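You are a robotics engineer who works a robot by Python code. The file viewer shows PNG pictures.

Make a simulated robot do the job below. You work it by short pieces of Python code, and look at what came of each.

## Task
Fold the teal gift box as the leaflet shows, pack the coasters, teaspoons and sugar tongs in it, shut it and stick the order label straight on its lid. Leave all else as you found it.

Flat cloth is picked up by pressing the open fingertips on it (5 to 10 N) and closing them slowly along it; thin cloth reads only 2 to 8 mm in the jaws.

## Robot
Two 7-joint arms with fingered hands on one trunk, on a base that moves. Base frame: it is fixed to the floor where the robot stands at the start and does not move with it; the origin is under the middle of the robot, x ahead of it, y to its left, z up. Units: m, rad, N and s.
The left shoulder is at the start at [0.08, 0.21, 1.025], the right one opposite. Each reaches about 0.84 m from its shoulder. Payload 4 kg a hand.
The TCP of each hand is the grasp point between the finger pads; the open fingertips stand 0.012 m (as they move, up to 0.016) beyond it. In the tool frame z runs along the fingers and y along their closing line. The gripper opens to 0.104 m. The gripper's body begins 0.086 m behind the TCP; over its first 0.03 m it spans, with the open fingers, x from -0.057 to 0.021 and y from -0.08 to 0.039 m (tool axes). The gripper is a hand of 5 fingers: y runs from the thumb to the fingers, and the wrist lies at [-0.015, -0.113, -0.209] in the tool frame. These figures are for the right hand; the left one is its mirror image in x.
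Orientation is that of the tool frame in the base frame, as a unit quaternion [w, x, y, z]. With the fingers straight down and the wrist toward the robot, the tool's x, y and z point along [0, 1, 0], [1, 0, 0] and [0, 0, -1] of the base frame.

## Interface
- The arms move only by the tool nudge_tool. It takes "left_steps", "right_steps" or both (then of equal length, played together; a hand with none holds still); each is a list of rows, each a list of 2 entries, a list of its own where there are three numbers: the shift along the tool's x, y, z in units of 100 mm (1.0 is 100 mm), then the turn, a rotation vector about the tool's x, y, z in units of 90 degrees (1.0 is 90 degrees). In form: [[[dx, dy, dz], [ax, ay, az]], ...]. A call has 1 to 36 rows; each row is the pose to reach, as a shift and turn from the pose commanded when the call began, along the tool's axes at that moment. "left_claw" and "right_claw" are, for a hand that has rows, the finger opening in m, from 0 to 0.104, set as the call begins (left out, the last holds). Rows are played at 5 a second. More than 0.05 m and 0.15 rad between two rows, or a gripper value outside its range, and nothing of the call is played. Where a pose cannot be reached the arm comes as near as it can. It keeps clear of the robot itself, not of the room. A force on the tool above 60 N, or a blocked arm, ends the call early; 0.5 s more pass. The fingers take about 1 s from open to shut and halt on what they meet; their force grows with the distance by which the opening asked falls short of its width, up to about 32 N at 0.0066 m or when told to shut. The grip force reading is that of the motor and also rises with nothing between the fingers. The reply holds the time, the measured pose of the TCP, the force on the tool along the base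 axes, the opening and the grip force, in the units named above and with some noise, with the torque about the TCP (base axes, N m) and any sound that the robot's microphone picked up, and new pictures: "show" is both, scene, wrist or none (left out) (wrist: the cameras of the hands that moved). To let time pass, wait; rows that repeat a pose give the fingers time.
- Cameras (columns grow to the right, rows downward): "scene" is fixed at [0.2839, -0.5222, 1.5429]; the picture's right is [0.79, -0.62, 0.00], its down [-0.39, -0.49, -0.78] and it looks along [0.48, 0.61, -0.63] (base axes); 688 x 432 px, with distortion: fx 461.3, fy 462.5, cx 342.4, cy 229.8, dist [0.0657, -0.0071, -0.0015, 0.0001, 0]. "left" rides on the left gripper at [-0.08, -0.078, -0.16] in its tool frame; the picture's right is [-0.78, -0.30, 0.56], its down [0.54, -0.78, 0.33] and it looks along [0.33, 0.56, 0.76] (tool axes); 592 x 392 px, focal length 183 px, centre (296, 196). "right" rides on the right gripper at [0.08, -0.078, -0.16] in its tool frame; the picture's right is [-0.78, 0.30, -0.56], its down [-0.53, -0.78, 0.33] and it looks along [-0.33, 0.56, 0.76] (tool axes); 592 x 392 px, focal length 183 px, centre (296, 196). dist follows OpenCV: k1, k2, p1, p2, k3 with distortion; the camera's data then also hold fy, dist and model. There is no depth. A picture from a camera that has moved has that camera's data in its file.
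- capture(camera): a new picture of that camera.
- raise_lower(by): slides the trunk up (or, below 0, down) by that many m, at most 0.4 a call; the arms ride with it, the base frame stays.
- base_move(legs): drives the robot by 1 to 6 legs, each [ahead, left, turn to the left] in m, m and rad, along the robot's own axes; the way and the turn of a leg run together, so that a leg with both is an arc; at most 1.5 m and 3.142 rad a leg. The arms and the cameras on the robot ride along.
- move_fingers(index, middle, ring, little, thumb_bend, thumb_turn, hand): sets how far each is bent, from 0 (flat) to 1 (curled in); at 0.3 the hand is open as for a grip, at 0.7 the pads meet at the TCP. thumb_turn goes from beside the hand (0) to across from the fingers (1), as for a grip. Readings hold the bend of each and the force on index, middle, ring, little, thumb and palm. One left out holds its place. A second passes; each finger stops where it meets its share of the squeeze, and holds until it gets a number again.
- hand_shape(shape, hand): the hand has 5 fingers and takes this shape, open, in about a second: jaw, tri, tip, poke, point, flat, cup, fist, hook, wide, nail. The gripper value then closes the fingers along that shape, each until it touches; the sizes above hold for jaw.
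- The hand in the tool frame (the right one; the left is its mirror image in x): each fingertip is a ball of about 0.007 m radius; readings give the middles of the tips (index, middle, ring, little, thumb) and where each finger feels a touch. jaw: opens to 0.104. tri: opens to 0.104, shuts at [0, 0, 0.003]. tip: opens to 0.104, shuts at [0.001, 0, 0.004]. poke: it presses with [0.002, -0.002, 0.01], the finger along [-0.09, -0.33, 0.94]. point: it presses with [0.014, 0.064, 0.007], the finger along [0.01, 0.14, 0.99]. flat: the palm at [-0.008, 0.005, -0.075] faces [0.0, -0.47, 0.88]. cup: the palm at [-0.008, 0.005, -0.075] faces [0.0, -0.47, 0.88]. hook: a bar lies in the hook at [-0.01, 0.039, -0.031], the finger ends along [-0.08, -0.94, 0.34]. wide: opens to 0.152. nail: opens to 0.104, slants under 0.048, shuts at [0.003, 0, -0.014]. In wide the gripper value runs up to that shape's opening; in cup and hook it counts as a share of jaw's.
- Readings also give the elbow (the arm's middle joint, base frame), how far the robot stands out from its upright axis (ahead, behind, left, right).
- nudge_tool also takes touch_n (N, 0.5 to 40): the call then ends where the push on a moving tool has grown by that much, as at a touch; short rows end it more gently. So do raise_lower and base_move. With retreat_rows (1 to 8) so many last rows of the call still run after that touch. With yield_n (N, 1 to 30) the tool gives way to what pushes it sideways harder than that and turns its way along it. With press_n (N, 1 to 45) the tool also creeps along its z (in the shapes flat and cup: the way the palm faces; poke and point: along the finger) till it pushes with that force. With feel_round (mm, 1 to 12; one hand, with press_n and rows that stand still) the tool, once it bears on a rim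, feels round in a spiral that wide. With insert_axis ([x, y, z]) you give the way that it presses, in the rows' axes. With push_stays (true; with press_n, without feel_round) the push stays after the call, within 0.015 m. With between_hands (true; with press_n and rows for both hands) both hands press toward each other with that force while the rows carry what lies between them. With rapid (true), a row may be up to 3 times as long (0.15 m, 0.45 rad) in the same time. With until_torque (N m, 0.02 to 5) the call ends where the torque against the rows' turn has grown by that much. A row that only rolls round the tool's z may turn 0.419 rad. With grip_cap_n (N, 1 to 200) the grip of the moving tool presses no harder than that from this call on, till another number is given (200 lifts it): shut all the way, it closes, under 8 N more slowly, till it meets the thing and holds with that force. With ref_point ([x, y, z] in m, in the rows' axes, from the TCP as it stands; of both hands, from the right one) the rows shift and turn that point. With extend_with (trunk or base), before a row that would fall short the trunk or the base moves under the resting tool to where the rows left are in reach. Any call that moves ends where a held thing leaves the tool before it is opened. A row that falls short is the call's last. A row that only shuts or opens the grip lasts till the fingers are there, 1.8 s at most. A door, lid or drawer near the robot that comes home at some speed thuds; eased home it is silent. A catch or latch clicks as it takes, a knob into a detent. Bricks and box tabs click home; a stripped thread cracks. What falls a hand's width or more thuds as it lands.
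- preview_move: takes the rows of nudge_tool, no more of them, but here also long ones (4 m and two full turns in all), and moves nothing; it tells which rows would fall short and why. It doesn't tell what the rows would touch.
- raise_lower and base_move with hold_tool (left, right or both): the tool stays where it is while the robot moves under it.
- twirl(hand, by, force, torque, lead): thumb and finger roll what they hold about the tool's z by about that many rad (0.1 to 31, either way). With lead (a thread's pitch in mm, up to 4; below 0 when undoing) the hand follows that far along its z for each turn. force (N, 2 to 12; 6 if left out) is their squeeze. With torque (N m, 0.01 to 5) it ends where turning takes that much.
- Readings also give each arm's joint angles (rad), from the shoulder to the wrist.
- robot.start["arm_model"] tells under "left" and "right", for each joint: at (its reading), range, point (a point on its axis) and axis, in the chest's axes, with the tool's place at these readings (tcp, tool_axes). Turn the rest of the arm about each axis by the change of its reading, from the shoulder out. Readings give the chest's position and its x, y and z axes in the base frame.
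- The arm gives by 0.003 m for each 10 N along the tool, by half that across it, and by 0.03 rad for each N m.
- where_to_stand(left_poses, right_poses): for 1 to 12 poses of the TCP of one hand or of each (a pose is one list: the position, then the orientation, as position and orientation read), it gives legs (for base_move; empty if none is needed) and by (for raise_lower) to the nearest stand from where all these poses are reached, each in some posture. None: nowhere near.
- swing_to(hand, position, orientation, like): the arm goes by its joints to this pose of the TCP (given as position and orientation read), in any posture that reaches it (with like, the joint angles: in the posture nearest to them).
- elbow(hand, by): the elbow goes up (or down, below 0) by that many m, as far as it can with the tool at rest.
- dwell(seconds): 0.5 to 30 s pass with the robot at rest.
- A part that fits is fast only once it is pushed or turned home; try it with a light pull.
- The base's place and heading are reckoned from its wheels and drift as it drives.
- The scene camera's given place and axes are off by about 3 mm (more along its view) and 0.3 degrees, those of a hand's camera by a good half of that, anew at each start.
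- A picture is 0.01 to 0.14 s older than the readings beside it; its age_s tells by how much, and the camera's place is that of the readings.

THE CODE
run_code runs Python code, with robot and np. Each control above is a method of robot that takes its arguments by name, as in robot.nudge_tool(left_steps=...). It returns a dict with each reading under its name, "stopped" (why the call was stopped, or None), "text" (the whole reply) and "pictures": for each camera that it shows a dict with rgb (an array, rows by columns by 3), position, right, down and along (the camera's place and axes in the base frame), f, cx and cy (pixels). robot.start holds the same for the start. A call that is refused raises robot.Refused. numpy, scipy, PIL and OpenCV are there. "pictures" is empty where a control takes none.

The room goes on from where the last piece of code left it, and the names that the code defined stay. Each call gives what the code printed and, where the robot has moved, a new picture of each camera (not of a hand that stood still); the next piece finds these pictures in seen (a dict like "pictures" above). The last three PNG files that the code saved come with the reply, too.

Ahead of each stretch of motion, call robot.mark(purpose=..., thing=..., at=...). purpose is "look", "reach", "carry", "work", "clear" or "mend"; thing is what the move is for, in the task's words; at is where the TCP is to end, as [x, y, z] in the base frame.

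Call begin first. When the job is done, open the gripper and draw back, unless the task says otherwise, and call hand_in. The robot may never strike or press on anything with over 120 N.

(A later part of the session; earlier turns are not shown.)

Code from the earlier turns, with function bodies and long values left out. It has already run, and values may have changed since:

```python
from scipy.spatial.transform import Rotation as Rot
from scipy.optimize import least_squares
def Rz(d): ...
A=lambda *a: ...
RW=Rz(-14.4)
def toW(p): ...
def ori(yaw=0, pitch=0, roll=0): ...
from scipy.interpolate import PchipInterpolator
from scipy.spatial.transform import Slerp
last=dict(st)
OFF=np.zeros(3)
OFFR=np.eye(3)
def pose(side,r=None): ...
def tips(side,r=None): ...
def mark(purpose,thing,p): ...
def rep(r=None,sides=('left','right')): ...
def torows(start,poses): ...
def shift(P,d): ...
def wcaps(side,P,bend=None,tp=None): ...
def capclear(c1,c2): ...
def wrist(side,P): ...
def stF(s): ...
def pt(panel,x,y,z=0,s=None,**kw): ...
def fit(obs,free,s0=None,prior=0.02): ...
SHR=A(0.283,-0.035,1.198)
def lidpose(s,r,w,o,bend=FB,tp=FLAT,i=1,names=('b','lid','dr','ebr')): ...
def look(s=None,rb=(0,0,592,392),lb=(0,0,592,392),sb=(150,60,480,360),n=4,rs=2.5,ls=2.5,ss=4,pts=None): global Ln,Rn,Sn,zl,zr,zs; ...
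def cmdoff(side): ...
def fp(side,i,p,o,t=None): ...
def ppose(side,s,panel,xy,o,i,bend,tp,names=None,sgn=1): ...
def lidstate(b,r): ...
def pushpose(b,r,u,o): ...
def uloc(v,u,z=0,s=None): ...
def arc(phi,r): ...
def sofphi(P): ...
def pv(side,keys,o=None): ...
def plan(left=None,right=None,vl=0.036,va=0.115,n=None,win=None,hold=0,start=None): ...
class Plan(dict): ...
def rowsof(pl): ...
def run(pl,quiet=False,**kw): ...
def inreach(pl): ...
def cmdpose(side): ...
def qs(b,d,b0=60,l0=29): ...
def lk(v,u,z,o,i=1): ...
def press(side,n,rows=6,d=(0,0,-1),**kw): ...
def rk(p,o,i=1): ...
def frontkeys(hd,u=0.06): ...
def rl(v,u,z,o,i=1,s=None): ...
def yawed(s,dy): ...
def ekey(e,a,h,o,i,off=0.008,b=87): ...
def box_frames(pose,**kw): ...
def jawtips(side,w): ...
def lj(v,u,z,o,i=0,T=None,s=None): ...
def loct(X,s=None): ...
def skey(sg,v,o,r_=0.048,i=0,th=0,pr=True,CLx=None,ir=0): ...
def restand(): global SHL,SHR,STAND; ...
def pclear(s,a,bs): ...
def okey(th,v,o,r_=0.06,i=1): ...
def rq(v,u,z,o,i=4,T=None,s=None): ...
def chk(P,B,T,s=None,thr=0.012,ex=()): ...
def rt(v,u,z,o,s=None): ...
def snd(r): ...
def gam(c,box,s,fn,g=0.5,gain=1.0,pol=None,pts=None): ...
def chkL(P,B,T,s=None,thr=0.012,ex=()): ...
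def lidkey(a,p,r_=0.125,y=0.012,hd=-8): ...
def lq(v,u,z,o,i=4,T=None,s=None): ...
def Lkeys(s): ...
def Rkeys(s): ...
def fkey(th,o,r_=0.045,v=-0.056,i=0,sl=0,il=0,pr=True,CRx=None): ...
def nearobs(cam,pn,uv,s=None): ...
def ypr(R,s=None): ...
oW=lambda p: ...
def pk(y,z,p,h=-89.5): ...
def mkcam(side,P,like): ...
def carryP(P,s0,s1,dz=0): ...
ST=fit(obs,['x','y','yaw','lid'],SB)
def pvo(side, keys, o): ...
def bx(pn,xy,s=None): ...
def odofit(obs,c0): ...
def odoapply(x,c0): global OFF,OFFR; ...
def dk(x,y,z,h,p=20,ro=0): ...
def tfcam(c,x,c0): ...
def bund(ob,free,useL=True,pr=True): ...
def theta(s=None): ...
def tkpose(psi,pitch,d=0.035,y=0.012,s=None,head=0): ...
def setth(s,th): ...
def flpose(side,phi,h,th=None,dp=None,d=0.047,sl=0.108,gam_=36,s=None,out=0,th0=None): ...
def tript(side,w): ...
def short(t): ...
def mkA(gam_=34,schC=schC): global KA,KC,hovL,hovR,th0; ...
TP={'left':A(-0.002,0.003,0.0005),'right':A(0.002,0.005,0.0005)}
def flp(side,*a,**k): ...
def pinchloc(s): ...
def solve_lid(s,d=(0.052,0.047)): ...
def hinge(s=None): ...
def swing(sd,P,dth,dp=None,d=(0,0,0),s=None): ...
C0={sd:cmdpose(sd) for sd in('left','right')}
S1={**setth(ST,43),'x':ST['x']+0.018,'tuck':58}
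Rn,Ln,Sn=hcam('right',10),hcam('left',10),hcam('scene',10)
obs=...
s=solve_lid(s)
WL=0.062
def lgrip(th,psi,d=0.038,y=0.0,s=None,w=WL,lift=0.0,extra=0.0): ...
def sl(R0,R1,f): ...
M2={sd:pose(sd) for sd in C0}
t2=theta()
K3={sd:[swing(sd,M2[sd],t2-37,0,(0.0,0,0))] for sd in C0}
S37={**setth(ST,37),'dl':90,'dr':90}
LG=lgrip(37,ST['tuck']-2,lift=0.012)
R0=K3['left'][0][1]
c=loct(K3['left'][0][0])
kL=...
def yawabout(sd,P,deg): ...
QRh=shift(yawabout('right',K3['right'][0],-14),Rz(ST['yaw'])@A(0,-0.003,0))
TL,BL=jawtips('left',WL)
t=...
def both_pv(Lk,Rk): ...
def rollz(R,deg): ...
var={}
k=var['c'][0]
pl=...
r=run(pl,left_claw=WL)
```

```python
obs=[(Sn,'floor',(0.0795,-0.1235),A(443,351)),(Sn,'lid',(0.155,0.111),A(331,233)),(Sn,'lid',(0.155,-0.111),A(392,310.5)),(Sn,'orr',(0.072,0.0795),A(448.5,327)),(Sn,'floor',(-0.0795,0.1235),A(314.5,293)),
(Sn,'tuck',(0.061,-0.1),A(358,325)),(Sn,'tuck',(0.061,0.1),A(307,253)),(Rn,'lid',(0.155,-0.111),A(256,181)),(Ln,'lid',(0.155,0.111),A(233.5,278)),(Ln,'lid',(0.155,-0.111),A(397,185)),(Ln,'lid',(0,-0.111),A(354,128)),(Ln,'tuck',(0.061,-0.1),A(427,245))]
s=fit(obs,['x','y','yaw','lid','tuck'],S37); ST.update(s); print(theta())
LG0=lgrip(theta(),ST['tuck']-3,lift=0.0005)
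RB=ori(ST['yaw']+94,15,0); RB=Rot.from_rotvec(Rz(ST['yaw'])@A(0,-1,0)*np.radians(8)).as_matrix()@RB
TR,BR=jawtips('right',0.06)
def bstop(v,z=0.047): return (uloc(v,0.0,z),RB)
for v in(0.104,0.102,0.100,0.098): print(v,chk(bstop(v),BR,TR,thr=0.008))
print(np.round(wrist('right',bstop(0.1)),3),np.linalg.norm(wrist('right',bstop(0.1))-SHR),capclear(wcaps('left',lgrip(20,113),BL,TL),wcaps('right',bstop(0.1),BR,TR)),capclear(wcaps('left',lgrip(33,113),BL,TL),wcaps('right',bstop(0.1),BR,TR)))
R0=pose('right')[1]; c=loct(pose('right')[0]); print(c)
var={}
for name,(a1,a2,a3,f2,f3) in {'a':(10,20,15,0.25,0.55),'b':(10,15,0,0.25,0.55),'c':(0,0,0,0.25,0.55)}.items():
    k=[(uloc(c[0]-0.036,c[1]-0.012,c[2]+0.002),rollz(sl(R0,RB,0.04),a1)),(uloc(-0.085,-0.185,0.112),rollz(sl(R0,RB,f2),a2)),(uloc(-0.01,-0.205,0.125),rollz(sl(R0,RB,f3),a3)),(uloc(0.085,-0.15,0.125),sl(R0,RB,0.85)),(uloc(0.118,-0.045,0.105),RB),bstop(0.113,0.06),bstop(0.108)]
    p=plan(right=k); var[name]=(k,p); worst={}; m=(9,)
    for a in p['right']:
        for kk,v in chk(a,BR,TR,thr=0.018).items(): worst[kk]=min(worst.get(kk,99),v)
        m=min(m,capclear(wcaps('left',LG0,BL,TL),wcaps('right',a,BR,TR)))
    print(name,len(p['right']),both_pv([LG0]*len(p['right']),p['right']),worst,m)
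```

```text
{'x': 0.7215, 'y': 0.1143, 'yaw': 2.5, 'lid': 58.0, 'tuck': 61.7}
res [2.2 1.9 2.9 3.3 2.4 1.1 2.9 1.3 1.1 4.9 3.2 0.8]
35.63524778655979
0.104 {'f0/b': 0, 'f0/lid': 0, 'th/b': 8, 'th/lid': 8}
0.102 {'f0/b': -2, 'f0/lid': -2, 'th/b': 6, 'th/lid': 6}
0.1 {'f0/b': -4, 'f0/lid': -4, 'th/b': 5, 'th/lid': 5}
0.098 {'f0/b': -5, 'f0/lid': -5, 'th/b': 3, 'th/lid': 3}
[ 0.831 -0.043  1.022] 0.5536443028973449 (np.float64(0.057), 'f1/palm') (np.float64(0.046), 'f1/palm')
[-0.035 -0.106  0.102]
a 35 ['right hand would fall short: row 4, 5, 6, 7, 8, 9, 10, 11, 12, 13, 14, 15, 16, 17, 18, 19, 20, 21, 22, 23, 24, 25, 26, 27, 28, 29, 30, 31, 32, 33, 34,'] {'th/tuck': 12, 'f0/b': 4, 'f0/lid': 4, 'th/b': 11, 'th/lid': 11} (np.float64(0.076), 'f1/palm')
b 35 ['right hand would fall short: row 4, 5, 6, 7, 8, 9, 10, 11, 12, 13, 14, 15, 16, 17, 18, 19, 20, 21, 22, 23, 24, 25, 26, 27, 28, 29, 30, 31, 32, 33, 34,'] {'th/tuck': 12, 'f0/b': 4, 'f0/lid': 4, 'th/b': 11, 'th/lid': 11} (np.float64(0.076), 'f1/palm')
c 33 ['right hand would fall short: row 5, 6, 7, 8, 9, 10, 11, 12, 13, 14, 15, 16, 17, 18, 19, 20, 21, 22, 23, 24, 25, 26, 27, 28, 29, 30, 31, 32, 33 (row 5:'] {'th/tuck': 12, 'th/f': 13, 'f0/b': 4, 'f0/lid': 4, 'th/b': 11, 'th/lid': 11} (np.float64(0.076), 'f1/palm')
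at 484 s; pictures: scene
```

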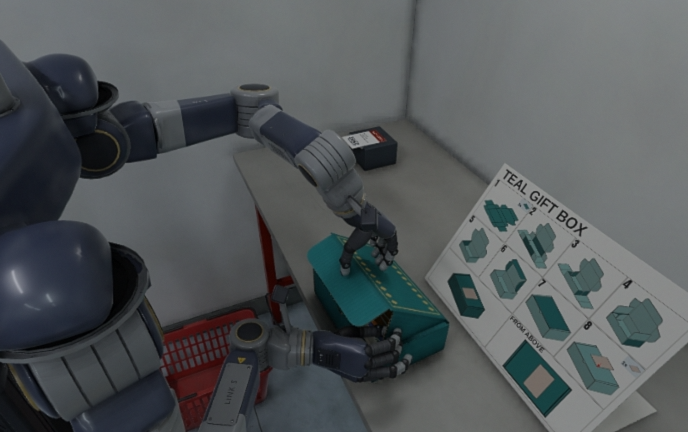

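```python
AM=robot.start['arm_model']
def chestT():
    c=OFFR@toW(last['chest position'])+OFF; Ax=OFFR@RW.T@np.array(last['chest axes']).T; return c,Ax
def fk(sd,q,pts=False):
    m=AM[sd]; R=np.eye(3); t=np.zeros(3); J=[]
    for i in range(7):
        p=A(*m['point'][i]); J.append(R@p+t); Ri=Rot.from_rotvec(A(*m['axis'][i])*(q[i]-m['at'][i])).as_matrix(); t=t+R@(p-Ri@p); R=R@Ri
    c,Ax=chestT(); P=(c+Ax@(R@A(*m['tcp'])+t),Ax@R@np.array(m['tool_axes']).T)
    return (P,[c+Ax@j for j in J]) if pts else P
def ik(sd,P,q0,w=0.02):
    lo,hi=np.array(AM[sd]['range']).T; q0=np.clip(np.array(q0,float),lo+1e-3,hi-1e-3)
    def res(q):
        p,R=fk(sd,q); return np.r_[(p-P[0])*10,Rot.from_matrix(R@P[1].T).as_rotvec()*2,w*(q-q0)]
    o=least_squares(res,q0,bounds=(lo,hi)); return o.x,np.linalg.norm(o.fun[:3])/10,np.linalg.norm(o.fun[3:6])/2
for sd in C0:
    p,R=fk(sd,last[sd+'_joint angles']); print(sd,np.round(p-pose(sd)[0],4),np.round(np.degrees(Rot.from_matrix(R@pose(sd)[1].T).as_rotvec()),1))
qa=np.array(last['right_joint angles'])
k1=(uloc(c[0]-0.04,c[1]-0.006,c[2]+0.002),R0); q1=ik('right',k1,qa); print(np.round(q1[0],2),q1[1:])
kb=(uloc(0.10,-0.10,0.125),RB); qb=ik('right',kb,[0.9,1.2,-1.0,1.2,1.2,-1.4,0.3]); print(np.round(qb[0],2),qb[1:])
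qe=ik('right',bstop(0.104),qb[0]); print(np.round(qe[0],2),qe[1:])
for f in np.linspace(0,1,9):
    P=fk('right',q1[0]+(qb[0]-q1[0])*f); print(round(f,2),loct(P[0]),ypr(P[1]),np.round(P[1][:,2],2),chk(P,BR,TR,thr=0.015))
```

```text
left [-0.0031 -0.0006  0.0003] [ 0.2 -0.1  0.1]
right [-0.0031 -0.0015  0.0013] [ 0.2 -0.1 -0. ]
[ 1.28  0.4  -2.52  1.78 -1.27 -1.65  2.98] (np.float64(7.297508384585703e-06), np.float64(1.4859069719358023e-05))
[ 0.35  1.12 -0.82  0.75  1.61 -1.51 -1.57] (np.float64(5.193171014646631e-05), np.float64(0.000370963588400391))
[ 0.11  1.05 -0.83  0.58  1.6  -1.28 -1.64] (np.float64(1.0953911878136633e-05), np.float64(3.293639823737277e-05))
0.0 [-0.075 -0.112  0.104] [-38.3  40.8  73.9] [ 0.96  0.21 -0.21] {}
0.12 [-0.055 -0.187  0.002] [-46.9  34.9  31.6] [ 0.71 -0.09 -0.7 ] {'th/table': -9, 'f2/table': -1, 'f3/table': 2, 'f1/table': 5, 'th/tedge': 11, 'f0/table': 14}
0.25 [-0.06  -0.266 -0.062] [-48.5  26.8  -5.2] [ 0.25 -0.38 -0.89] {'th/table': -14, 'cam/f': -10, 'f2/table': -9, 'f3/table': -9, 'f0/table': -8, 'f1/table': -7, 'palm/table': 1, 'cam/ir': 2, 'cam/efr': 2, 'th/tedge': 5, 'cam/orr': 5, 'flange/table': 10, 'flange/tedge': 10, 'palm/tedge': 12}
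0.38 [-0.074 -0.318 -0.088] [-37.3   7.2 -32.2] [-0.2  -0.51 -0.84] {'cam/table': -21, 'cam/orr': -17, 'cam/floor': -16, 'palm/table': -14, 'cam/efr': -14, 'cam/ir': -10, 'f3/table': -7, 'cam/f': -6, 'wrist/orr': -4, 'th/table': -4, 'flange/table': -3, 'f2/table': -3, 'wrist/f': -1, 'wrist/efr': -1, 'wrist/sr': 0, 'flange/tedge': 2, 'wrist/ir': 4, 'f1/table': 7}
0.5 [-0.077 -0.332 -0.087] [ -7.2 -26.4 -37.8] [-0.49 -0.51 -0.71] {'palm/table': -14, 'cam/table': -14, 'th/table': -6, 'cam/orr': 3, 'f3/table': 4, 'cam/efr': 7, 'cam/floor': 8, 'flange/table': 9, 'cam/ir': 10, 'wrist/orr': 13, 'wrist/sr': 13}
0.62 [-0.059 -0.311 -0.068] [ 19.4 -45.9 -20.1] [-0.58 -0.49 -0.65] {'th/table': -14, 'palm/table': -14, 'f3/table': 10, 'cam/sr': 12, 'cam/orr': 12}
0.75 [-0.019 -0.261 -0.033] [ 41.6 -40.2   2.5] [-0.49 -0.43 -0.76] {'th/table': -9, 'f2/table': -8, 'f3/table': -8, 'f0/table': -8, 'palm/table': -8, 'f1/table': -7}
0.88 [ 0.038 -0.186  0.027] [ 70.5 -14.5  10.4] [-0.24 -0.19 -0.95] {'f1/table': 5, 'f2/table': 5, 'f0/table': 8, 'f0/orr': 13, 'f0/sr': 13}
1.0 [ 0.1   -0.1    0.125] [94.  14.4 -8. ] [ 0.11  0.26 -0.96] {}
at 484 s; pictures: none, as the robot has not moved
```

```python
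def jpath(sd,qa,qb,pts,N=12,wp=12):
    pts=np.array(pts); u=np.r_[0,np.cumsum(np.linalg.norm(np.diff(pts,axis=0),axis=1))]; f=PchipInterpolator(u/u[-1],pts)
    lo,hi=np.array(AM[sd]['range']).T; Q0=np.linspace(qa,qb,N+1)[1:-1]; Q0=np.clip(Q0,lo+0.03,hi-0.03)
    def res(x):
        Q=np.r_[[qa],x.reshape(-1,7),[qb]]
        return np.r_[np.concatenate([wp*(fk(sd,q)[0]-f((i+1)/N)) for i,q in enumerate(Q[1:-1])]),np.diff(Q,axis=0).ravel()*0.3,np.diff(Q,2,axis=0).ravel()*1.0]
    o=least_squares(res,Q0.ravel(),bounds=(np.tile(lo+0.02,N-1),np.tile(hi-0.02,N-1)),max_nfev=40)
    return np.r_[[qa],o.x.reshape(-1,7),[qb]]
qb2=qb[0].copy(); qb2[4]-=np.pi; qb2[5]*=-1; qb2[6]+=np.pi; qb2=ik('right',kb,qb2)[0]; print(np.round(qb2,2))
pts=[k1[0],uloc(-0.085,-0.175,0.118),uloc(-0.02,-0.20,0.135),uloc(0.06,-0.165,0.135),kb[0]]
JP={}
for nm,q in(('pos',qb2),('neg',qb[0])):
    Q=jpath('right',q1[0],q,pts); ks=[fk('right',x) for x in Q]; JP[nm]=(Q,ks)
    for x,P in zip(Q,ks): print(nm,np.round(x,2),loct(P[0]),np.round(P[1][:,2],2),chk(P,BR,TR,thr=0.018),np.round(fk('right',x,True)[1][3],2))
    print(pv('right',ks+[bstop(0.113,0.06),bstop(0.106)]))
```

```text
[ 0.35  1.12 -0.82  0.75 -1.53  1.51  1.57]
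pos [ 1.28  0.4  -2.52  1.78 -1.27 -1.65  2.98] [-0.075 -0.112  0.104] [ 0.96  0.21 -0.21] {'th/f': 16} [ 0.33 -0.22  0.93]
pos [ 1.36  0.53 -2.55  1.97 -1.1  -1.61  2.84] [-0.079 -0.142  0.109] [ 0.91  0.23 -0.36] {} [ 0.32 -0.26  0.95]
pos [ 1.44  0.67 -2.55  2.11 -0.95 -1.52  2.7 ] [-0.082 -0.166  0.115] [ 0.84  0.27 -0.47] {} [ 0.31 -0.3   0.97]
pos [ 1.51  0.8  -2.53  2.18 -0.86 -1.36  2.57] [-0.08  -0.179  0.12 ] [ 0.77  0.32 -0.55] {} [ 0.3  -0.32  1.  ]
pos [ 1.56  0.91 -2.44  2.17 -0.83 -1.12  2.45] [-0.061 -0.191  0.128] [ 0.73  0.35 -0.59] {} [ 0.29 -0.34  1.03]
pos [ 1.56  1.   -2.32  2.1  -0.84 -0.82  2.34] [-0.033 -0.199  0.134] [ 0.69  0.37 -0.62] {} [ 0.29 -0.36  1.05]
pos [ 1.53  1.06 -2.17  1.99 -0.87 -0.48  2.23] [-0.006 -0.199  0.135] [ 0.63  0.39 -0.67] {} [ 0.29 -0.36  1.06]
pos [ 1.44  1.1  -1.99  1.84 -0.93 -0.12  2.13] [ 0.019 -0.191  0.135] [ 0.55  0.4  -0.73] {} [ 0.32 -0.37  1.07]
pos [ 1.29  1.11 -1.79  1.68 -1.01  0.25  2.02] [ 0.042 -0.178  0.135] [ 0.47  0.38 -0.79] {} [ 0.36 -0.36  1.07]
pos [ 1.1   1.11 -1.58  1.49 -1.11  0.62  1.92] [ 0.061 -0.164  0.135] [ 0.39  0.34 -0.85] {} [ 0.4  -0.35  1.06]
pos [ 0.87  1.1  -1.35  1.28 -1.23  0.97  1.81] [ 0.077 -0.147  0.133] [ 0.31  0.3  -0.9 ] {} [ 0.46 -0.31  1.06]
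pos [ 0.61  1.1  -1.1   1.03 -1.37  1.27  1.69] [ 0.092 -0.125  0.129] [ 0.22  0.26 -0.94] {} [ 0.51 -0.26  1.05]
pos [ 0.35  1.12 -0.82  0.75 -1.53  1.51  1.57] [ 0.1   -0.1    0.125] [ 0.11  0.26 -0.96] {} [ 0.54 -0.2   1.05]
every row is in reach
neg [ 1.28  0.4  -2.52  1.78 -1.27 -1.65  2.98] [-0.075 -0.112  0.104] [ 0.96  0.21 -0.21] {'th/f': 16} [ 0.33 -0.22  0.93]
neg [ 1.19  0.48 -2.42  1.94 -1.08 -1.77  2.59] [-0.08  -0.142  0.109] [ 0.88  0.09 -0.47] {'th/f': 16} [ 0.35 -0.24  0.94]
neg [ 1.09  0.58 -2.29  2.06 -0.89 -1.86  2.2 ] [-0.084 -0.165  0.114] [ 0.74 -0.03 -0.68] {} [ 0.37 -0.26  0.95]
neg [ 0.98  0.69 -2.14  2.12 -0.7  -1.89  1.81] [-0.081 -0.18   0.12 ] [ 0.57 -0.16 -0.81] {} [ 0.4  -0.27  0.97]
neg [ 0.87  0.8  -1.97  2.11 -0.49 -1.87  1.43] [-0.061 -0.191  0.128] [ 0.43 -0.32 -0.84] {} [ 0.43 -0.28  0.99]
neg [ 0.77  0.91 -1.79  2.04 -0.27 -1.82  1.05] [-0.033 -0.199  0.134] [ 0.31 -0.49 -0.82] {} [ 0.46 -0.28  1.02]
neg [ 0.67  0.98 -1.62  1.93 -0.02 -1.76  0.68] [-0.007 -0.199  0.135] [ 0.2  -0.6  -0.77] {} [ 0.48 -0.27  1.03]
neg [ 0.58  1.05 -1.46  1.78  0.23 -1.69  0.3 ] [ 0.018 -0.191  0.135] [ 0.14 -0.66 -0.74] {} [ 0.51 -0.26  1.05]
neg [ 0.5   1.1  -1.31  1.61  0.5  -1.63 -0.07] [ 0.042 -0.179  0.135] [ 0.11 -0.65 -0.75] {} [ 0.52 -0.24  1.06]
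neg [ 0.45  1.14 -1.17  1.42  0.77 -1.58 -0.45] [ 0.061 -0.164  0.135] [ 0.11 -0.56 -0.82] {} [ 0.53 -0.23  1.07]
neg [ 0.41  1.16 -1.03  1.21  1.05 -1.54 -0.82] [ 0.077 -0.147  0.133] [ 0.1  -0.38 -0.92] {} [ 0.54 -0.22  1.07]
neg [ 0.38  1.15 -0.92  0.98  1.33 -1.52 -1.2 ] [ 0.089 -0.125  0.13 ] [ 0.1  -0.09 -0.99] {} [ 0.54 -0.21  1.06]
neg [ 0.35  1.12 -0.82  0.75  1.61 -1.51 -1.57] [ 0.1   -0.1    0.125] [ 0.11  0.26 -0.96] {} [ 0.54 -0.2   1.05]
every row is in reach
at 484 s; pictures: scene
```

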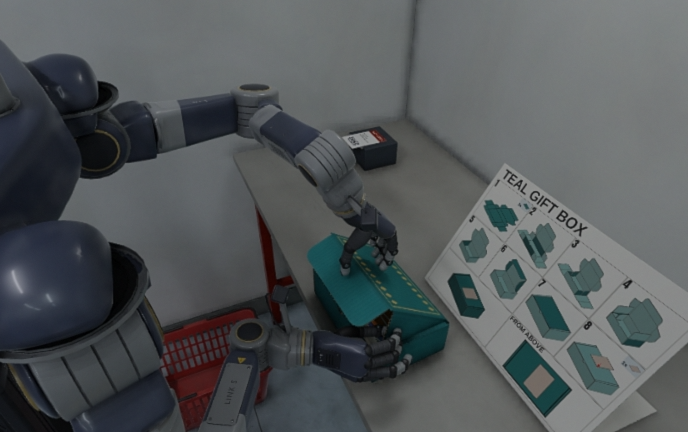

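```python
mark('reach','lid of the gift box',LG0[0])
pl=plan(left=[shift(LG0,(0,0,-0.001))],n=3,start={'left':cmdpose('left')}); r=run(pl,touch_n=2.5)
ks=JP['pos'][1]
pl=plan(right=ks+[(uloc(0.117,-0.04,0.105),RB),bstop(0.116,0.062),bstop(0.111)],win={'right':(0.05,1)}); print(len(pl['right']))
worst={}
for a in pl['right']:
    for kk,v in chk(a,BR,TR,thr=0.018).items(): worst[kk]=min(worst.get(kk,99),v)
print(worst)
assert inreach(pl)
mark('reach','back of the gift box',bstop(0.104)[0])
r=run(pl,right_claw=0.06); rep(r,['left'])
look(n=4,rb=(100,60,492,392),rs=3,lb=(100,60,492,392),ls=3,sb=(250,150,520,400),ss=4.5,pts=np.r_[tips('left'),tips('right')])
```

```text
t 485.1 stopped: None []
left p [0.6791 0.1117 0.9574] F [ 0.6 -0.7  0.5] ff [0.0, 0.1, 0.0, 0.0, 0.6, 0.0] bend [0.46, 0.46, 0.46, 0.46, 0.45, 1.0] w 0.0634 q [ 0.28  1.4  -1.5   1.77  0.91 -1.64  1.49]
["left joints allow a turn about the tool's z of: [3.665, -2.094]"]
 err left [-0.  -0.8  0.6] mm [-0.6  0.2  0.3] rows 3
42
{'th/tuck': 12, 'th/f': 16, 'f0/b': 7, 'f0/lid': 7, 'th/b': 14, 'th/lid': 14}
Traceback (most recent call last):
  File "code245", line 9, in <module>
    assert inreach(pl)
           ~~~~~~~^^^^
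  File "code64", line 21, in inreach
    r=robot.preview_move(**rowsof(pl)); ok='fall short' not in r['text'] and 'in reach' in r['text']
Refused: the rows must be a list of 1 to 36 entries
at 485 s; pictures: scene, left
```

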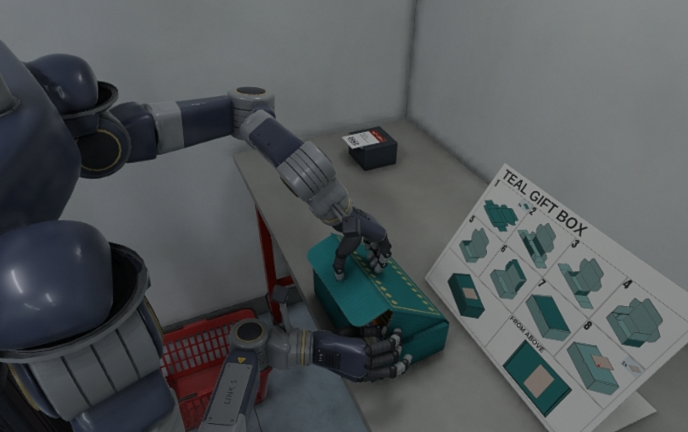

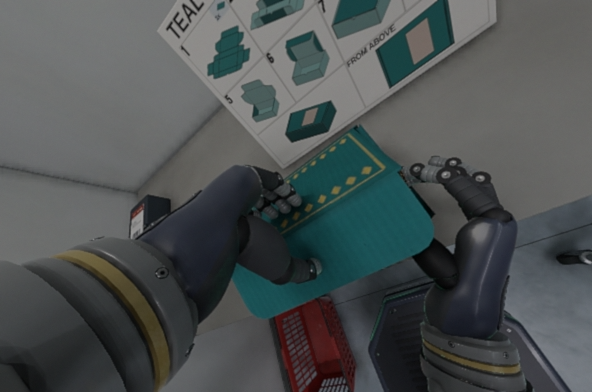

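```python
kk_=[ks[i] for i in (0,1,3,5,8,11)]+[(uloc(0.115,-0.05,0.11),RB),bstop(0.116,0.062),bstop(0.111)]
pl=plan(right=kk_,win={'right':(0.05,1)},n=36)
print(max(np.linalg.norm(a[0]-b[0]) for a,b in zip(pl['right'],pl['right'][1:])),max(Rot.from_matrix(a[1]@b[1].T).magnitude() for a,b in zip(pl['right'],pl['right'][1:])))
worst={}
for a in pl['right']:
    for kk,v in chk(a,BR,TR,thr=0.018).items(): worst[kk]=min(worst.get(kk,99),v)
print(worst)
assert inreach(pl)
mark('reach','back of the gift box',bstop(0.104)[0])
r=run(pl,right_claw=0.06); rep(r,['left'])
look(n=4,rb=(100,60,492,392),rs=3,lb=(100,60,492,392),ls=3,sb=(250,150,520,400),ss=4.5,pts=np.r_[tips('left'),tips('right')])
```

```text
0.0438102606375393 0.12919284880738643
{'th/tuck': 12, 'th/f': 15, 'f0/b': 7, 'f0/lid': 7, 'th/b': 14, 'th/lid': 14}
t 494.5 stopped: None []
right p [0.8309 0.119  0.8482] F [ 0.1  0.2 -0.7] ff [0.0, 0.0, 0.0, 0.0, 0.0, 0.0] bend [0.47, 0.47, 0.47, 0.48, 0.47, 1.0] w 0.0606 q [ 0.18  1.19 -1.39  0.56 -0.99  1.15  1.44]
["right joints allow a turn about the tool's z of: [0.698, -0.349]"]
 err right [-1.5 -0.2  1. ] mm [0.2 0.  0.2] rows 36
t 494.5 stopped: None []
left p [0.6795 0.1119 0.9571] F [ 0.5 -0.2  0.7] ff [0.0, 0.7, 0.1, 0.0, 0.0, 0.0] bend [0.46, 0.46, 0.46, 0.46, 0.48, 0.99] w 0.061 q [ 0.28  1.4  -1.5   1.78  0.91 -1.64  1.5 ]
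["right joints allow a turn about the tool's z of: [0.698, -0.349]"]
at 494 s; pictures: scene, right, r.png, l.png, s.png
```

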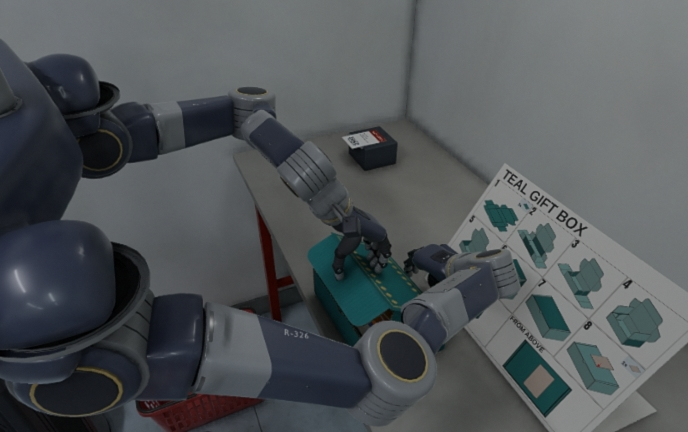

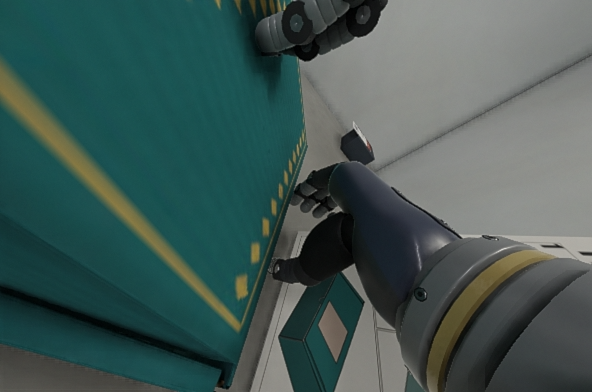

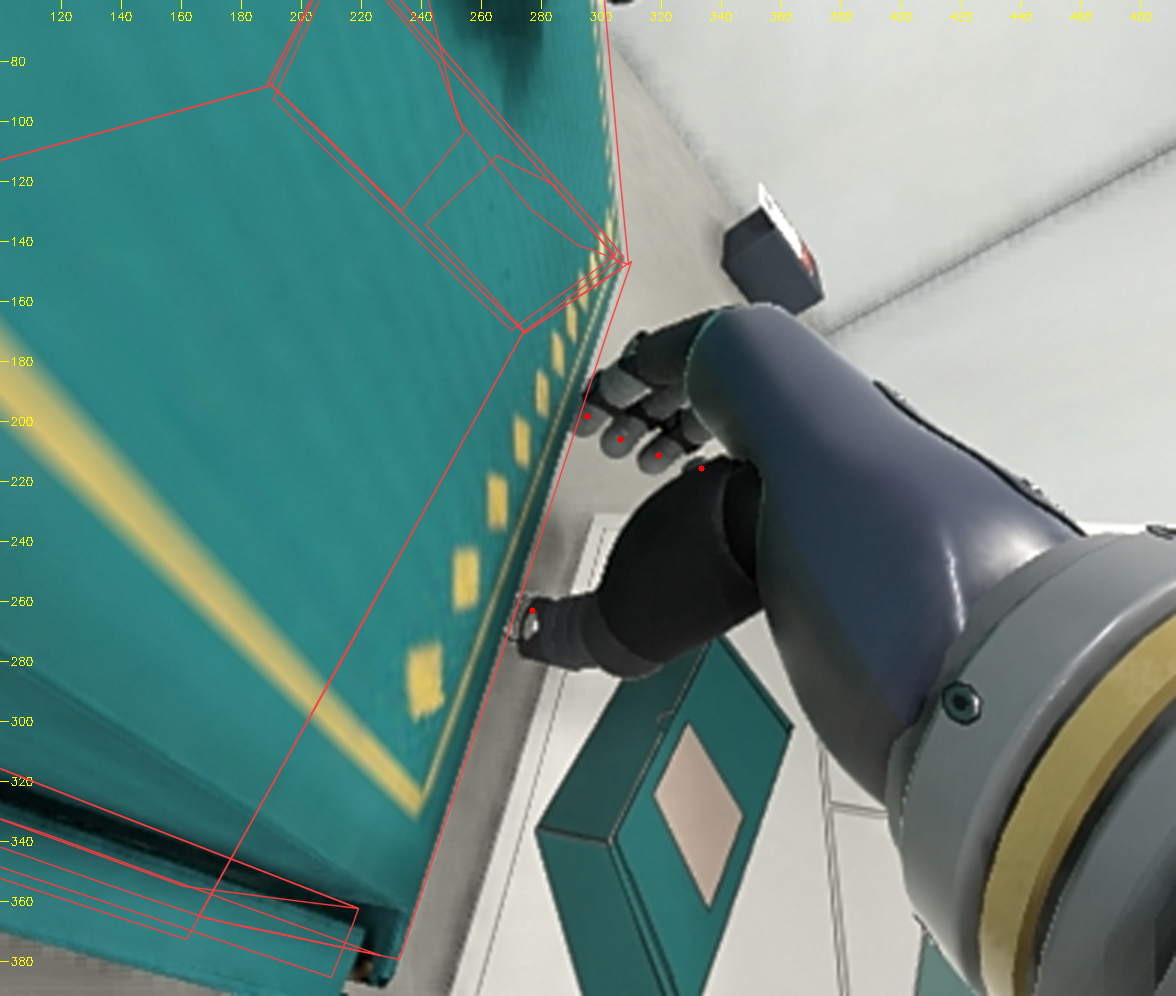

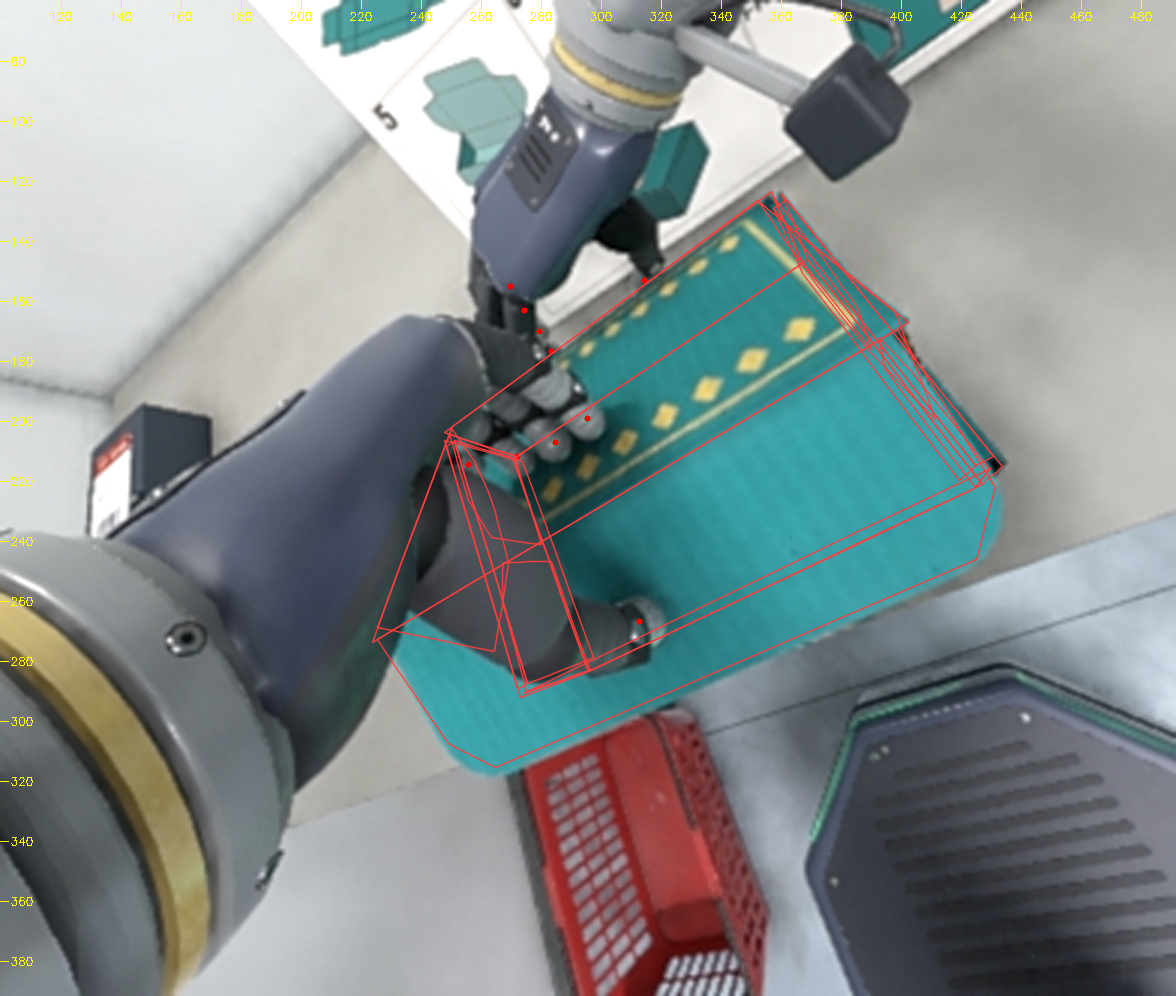

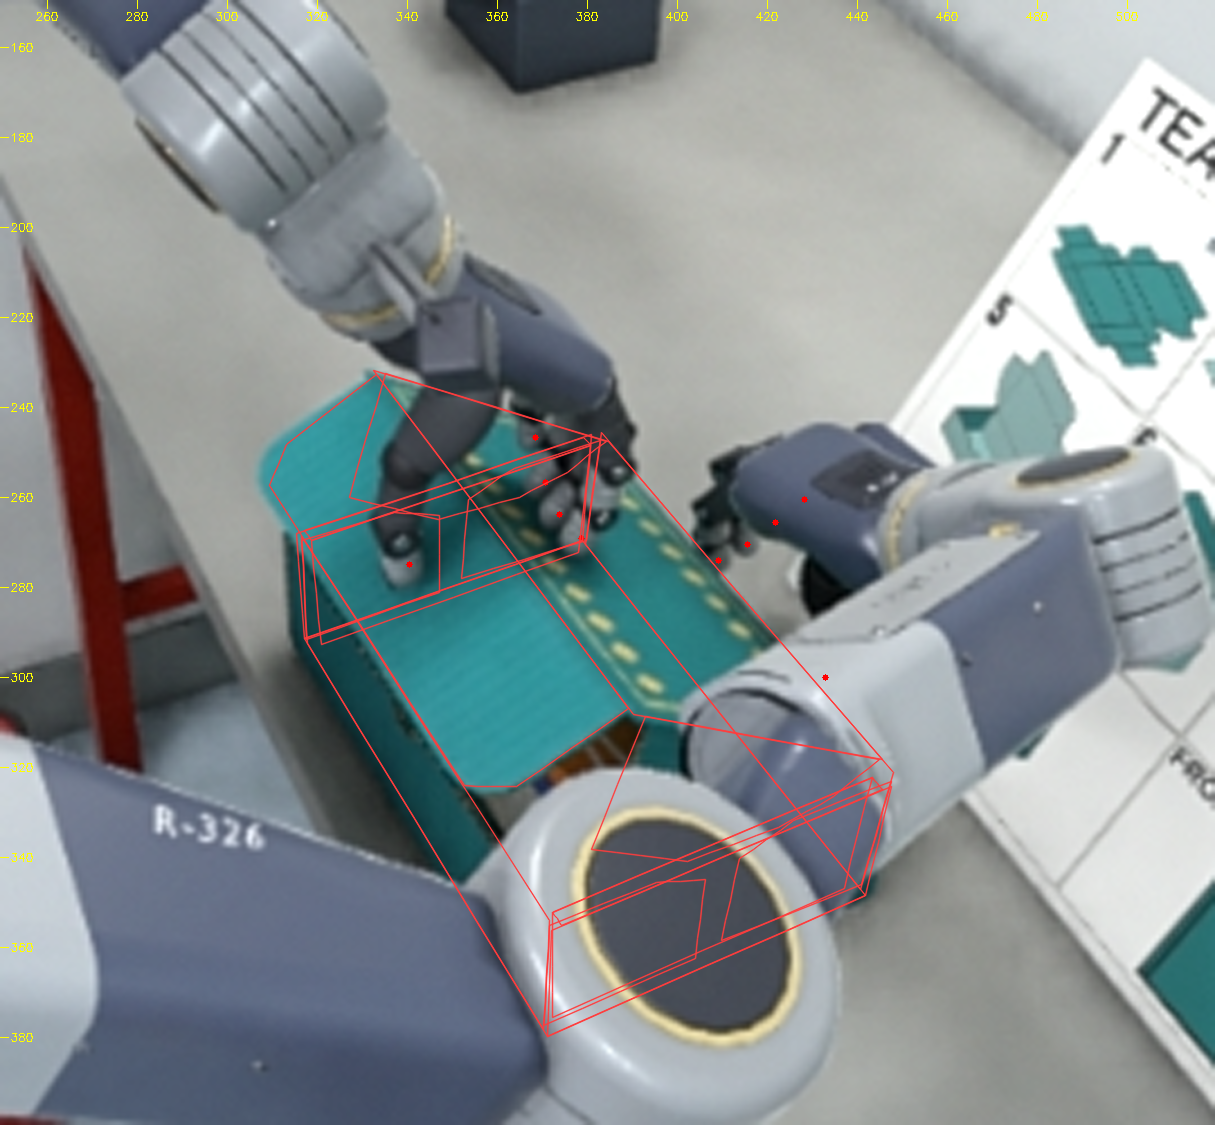

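```python
ST.update(x=0.7187,y=0.1125,yaw=2.8,tuck=57); ST.update(setth(ST,36.0))
RB=Rot.from_rotvec(Rz(ST['yaw'])@A(0,-1,0)*np.radians(8)).as_matrix()@ori(ST['yaw']+88.5,15,0)
for v in(0.103,0.101,0.099): print(v,chk(bstop(v),BR,TR,thr=0.008))
QB=bstop(0.1015)
SP={**ST,'x':ST['x']+0.002}
kL=[lgrip(35.5,68,s=ST),lgrip(34.5,85,s=SP),lgrip(33.5,100,s=SP),lgrip(33,115,s=SP)]
for k_ in kL: print(np.round(k_[0],3),ypr(k_[1]),capclear(wcaps('left',k_,BL,TL),wcaps('right',QB,BR,TR)))
pl=plan(left=kL,right=[QB],win={'right':(0,0.3),'left':(0.15,1)},n=14)
assert inreach(pl)
mark('work','tuck flap of the gift box',kL[-1][0])
r=run(pl)
S2={**setth(SP,33),'tuck':113}
look(S2,n=4,rb=(100,0,492,392),rs=2.5,lb=(150,100,492,392),ls=4,sb=(280,190,480,400),ss=5,pts=np.r_[tips('left'),tips('right')])
```

```text
0.103 {'f0/lid': 2, 'f0/b': 2, 'th/b': 3, 'th/lid': 3}
0.101 {'f0/lid': 0, 'f0/b': 0, 'th/b': 2, 'th/lid': 2}
0.099 {'f0/lid': -2, 'f0/b': -2, 'th/b': 1, 'th/lid': 1, 'cam/lid': 7, 'cam/dr': 7}
[0.677 0.11  0.953] [-0.  -3.9  0. ] (np.float64(0.067), 'f0/palm')
[0.683 0.111 0.944] [-0.   1.8  0. ] (np.float64(0.06), 'f0/palm')
[0.689 0.111 0.936] [-0.   4.6  0. ] (np.float64(0.053), 'f0/palm')
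[0.698 0.111 0.93 ] [-0.   4.4  0. ] (np.float64(0.044), 'f1/palm')
t 497.8 stopped: None []
left p [0.6954 0.1116 0.93  ] F [-4.1  0.2  2.7] ff [0.1, 0.0, 0.0, 0.0, 5.3, 0.0] bend [0.46, 0.46, 0.46, 0.46, 0.46, 0.99] w 0.0625 q [ 0.28  1.37 -1.66  1.83  0.63 -1.58  1.64]
right p [0.8209 0.1167 0.8454] F [ 2.8 -0.  -0.2] ff [2.4, 0.1, 0.1, 0.0, 0.3, 0.0] bend [0.48, 0.47, 0.47, 0.48, 0.47, 1.0] w 0.0596 q [ 0.3   1.16 -1.44  0.77 -1.04  1.    1.58]
["left joints allow a turn about the tool's z of: [4.014, -1.745]", "right joints allow a turn about the tool's z of: [0.698, -0.524]"]
 err left [-2.4  0.3  0.1] mm [-0.1  0.4 -0.1] rows 14
 err right [ 0.8 -0.8 -1.8] mm [-0.4  0.2 -0.3] rows 14
at 498 s; pictures: scene, right, left, r.png, l.png, s.png
```

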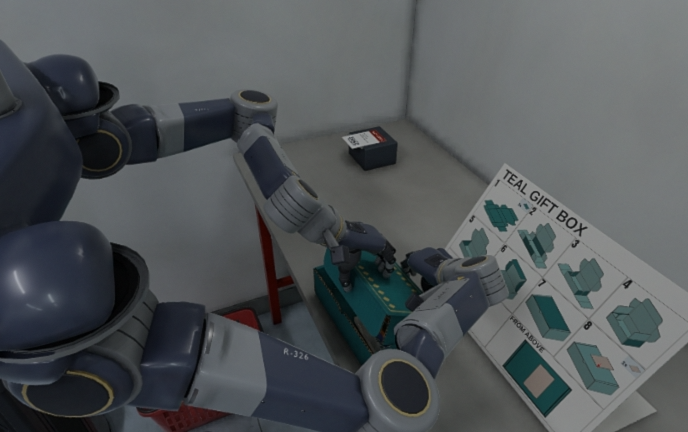

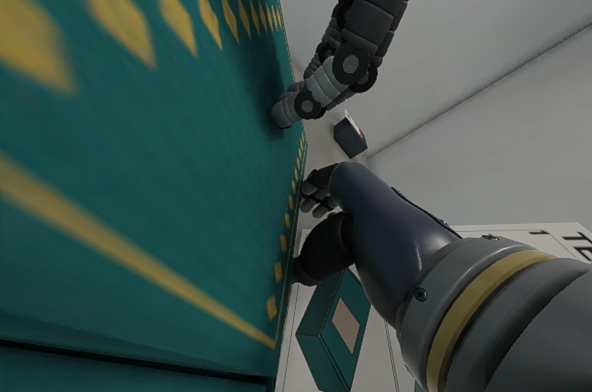

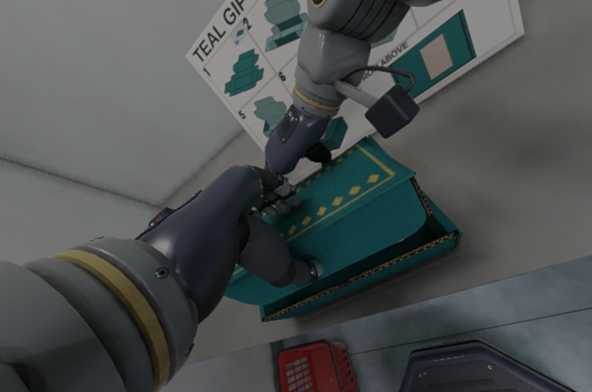

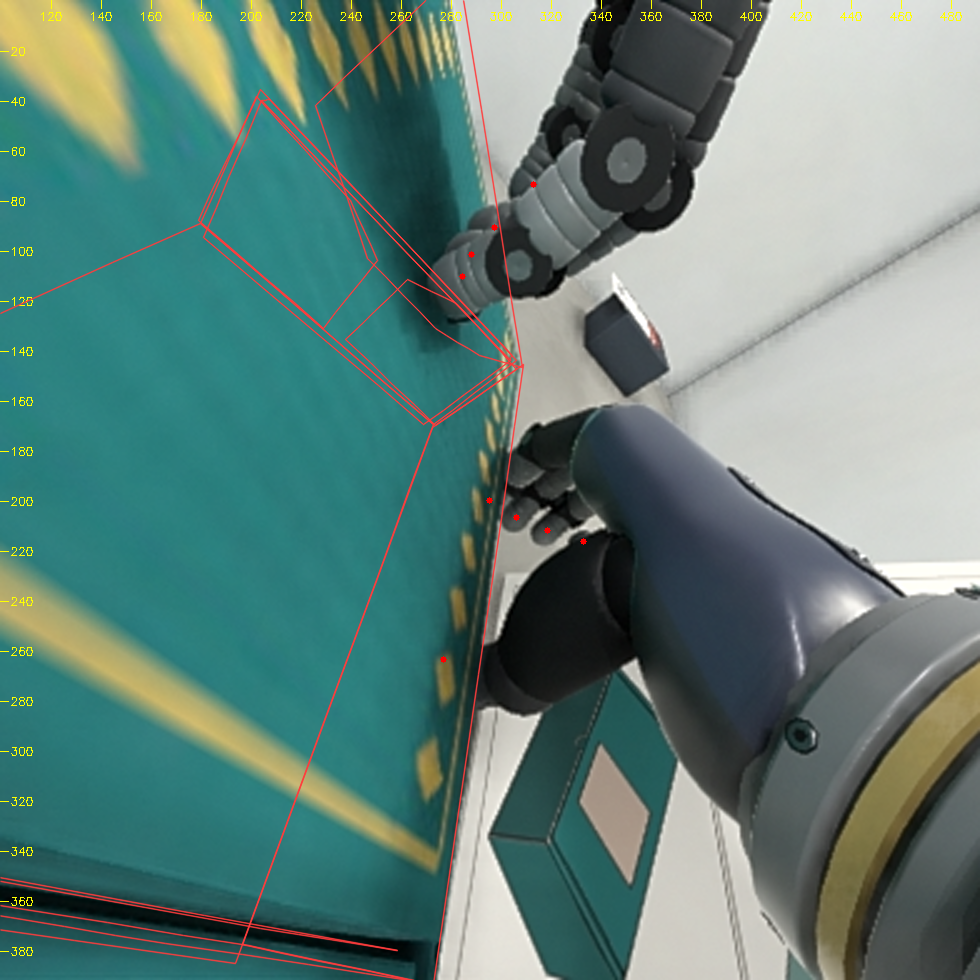

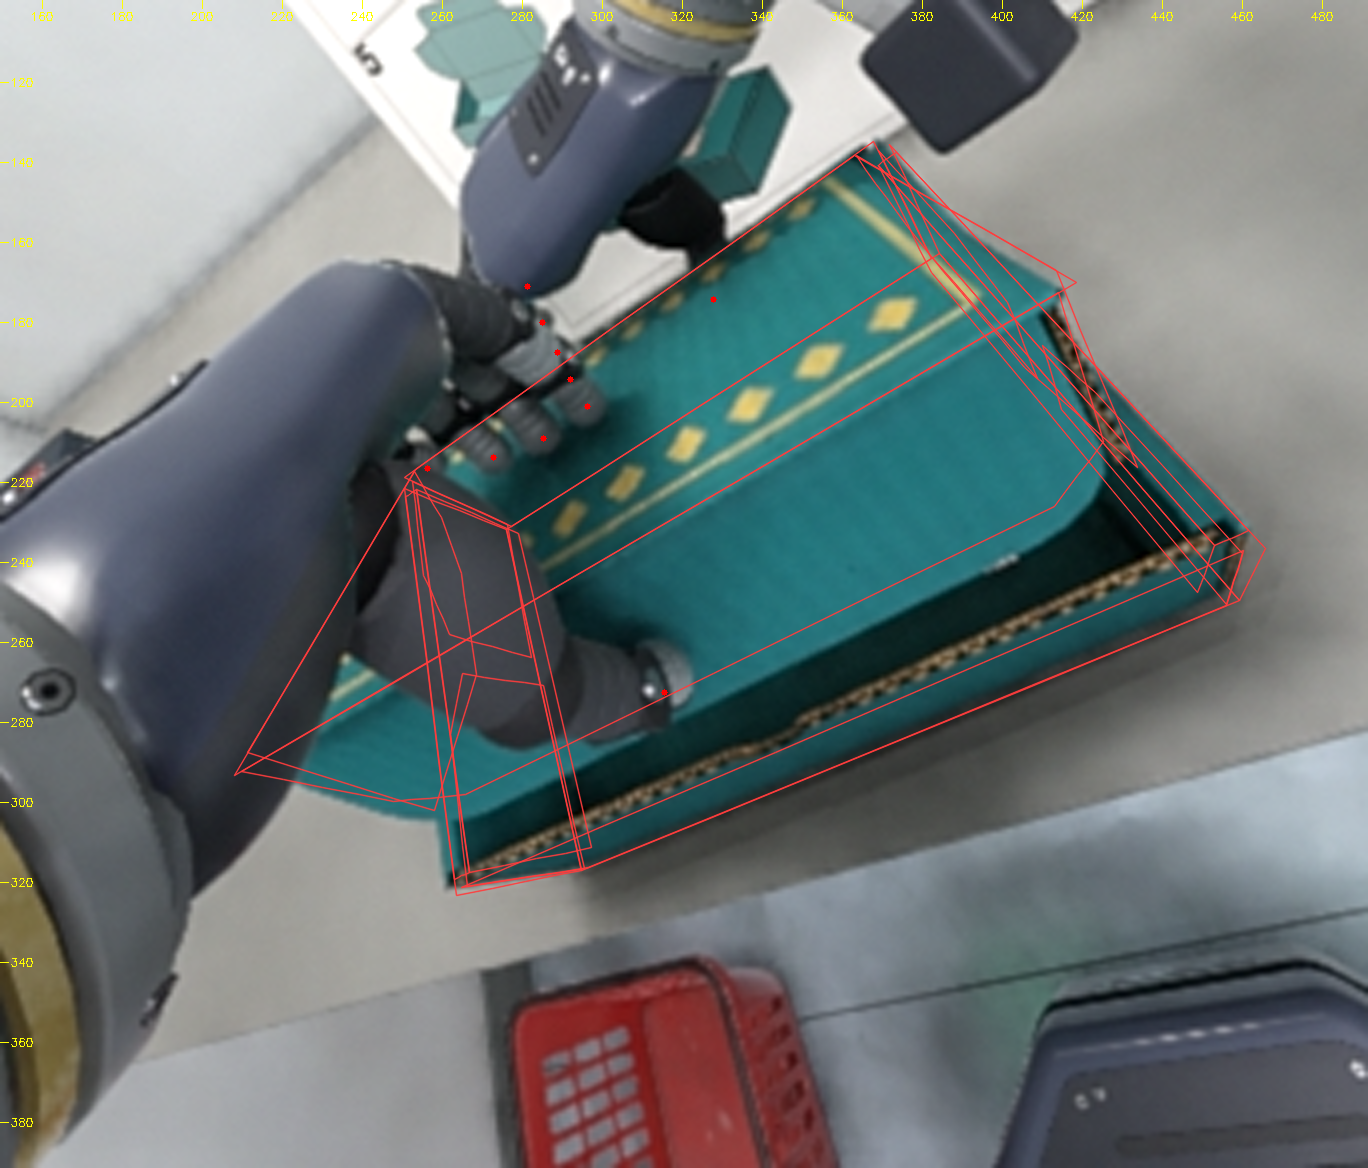

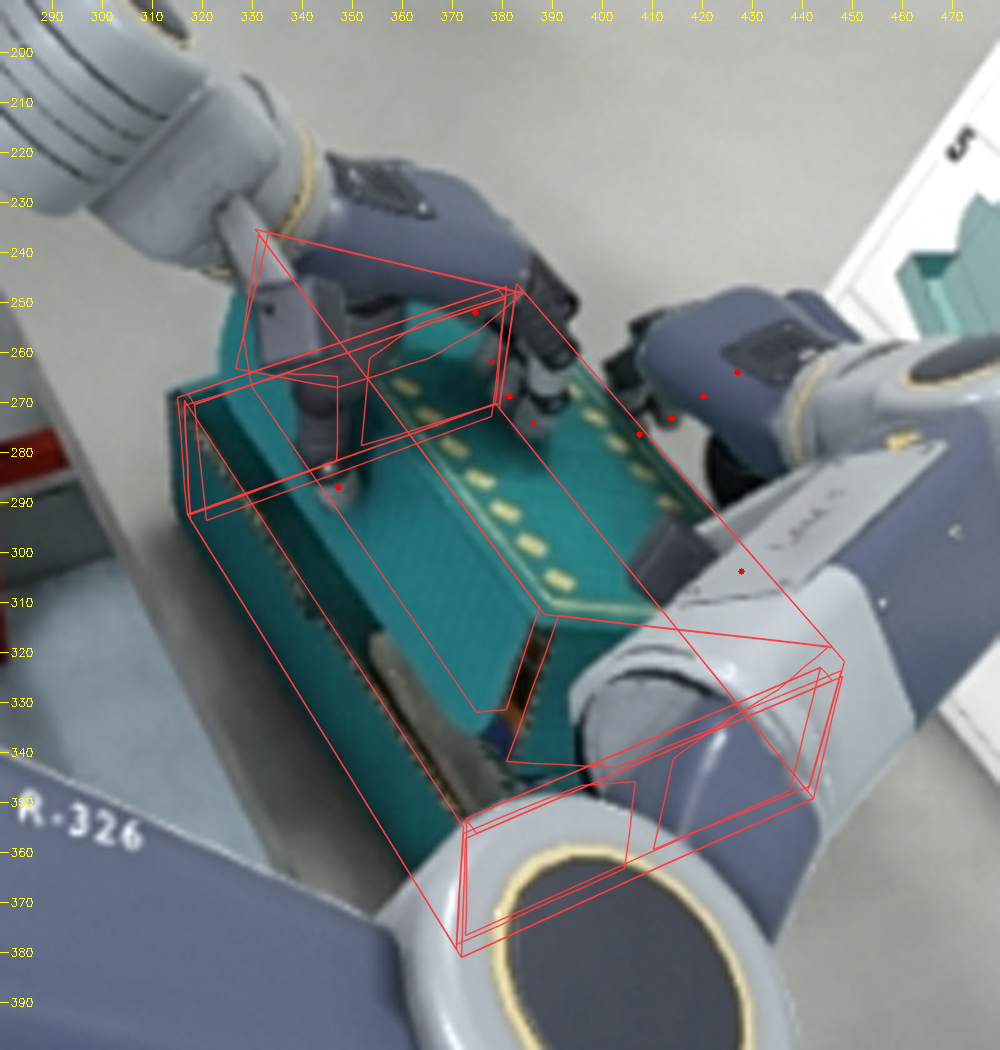

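```python
obs=[(Ln,'tuck',(0.061,-0.1),A(421,226)),(Ln,'lid',(0.155,-0.111),A(415,172.5)),(Ln,'f',(0.072,0.1185),A(459,231)),(Ln,'f',(0.072,-0.1185),A(264,320)),(Ln,'floor',(-0.0795,-0.1235),A(458,249)),(Ln,'lid',(0,-0.111),A(364,138)),
(Sn,'lid',(0.155,-0.111),A(387.5,313.5)),(Sn,'tuck',(0.061,-0.1),A(377,336)),(Sn,'floor',(-0.0795,0.1235),A(314.5,292)),(Sn,'tuck',(0.061,0.1),A(323.5,265))]
s=fit(obs,['x','y','yaw','lid','tuck','f'],S2); print(theta(s))
h,ax=hinge(s); tp=bx('tuck',(0.066,0),s); fw=bx('f',(0.072,0),s); print('rho',np.linalg.norm(tp-h),'wall',np.linalg.norm(fw-h),loct(tp,s),loct(fw,s),loct(tips('left')[4],s))
margin=np.linalg.norm(fw-h)-np.linalg.norm(tp-h)-0.003; print(margin)
```

```text
{'x': 0.7219, 'y': 0.1145, 'yaw': 3.6, 'lid': 62.1, 'tuck': 107.0, 'f': 91.2}
res [2.4 1.6 4.3 0.4 1.2 3.8 0.8 2.2 1.2 2. ]
31.50941413731173
rho 0.1497013961537446 wall 0.15917434527269492 [-0.066 -0.     0.092] [-0.077 -0.     0.073] [-0.068 -0.001  0.124]
0.00647294911895033
at 498 s; pictures: none, as the robot has not moved
```

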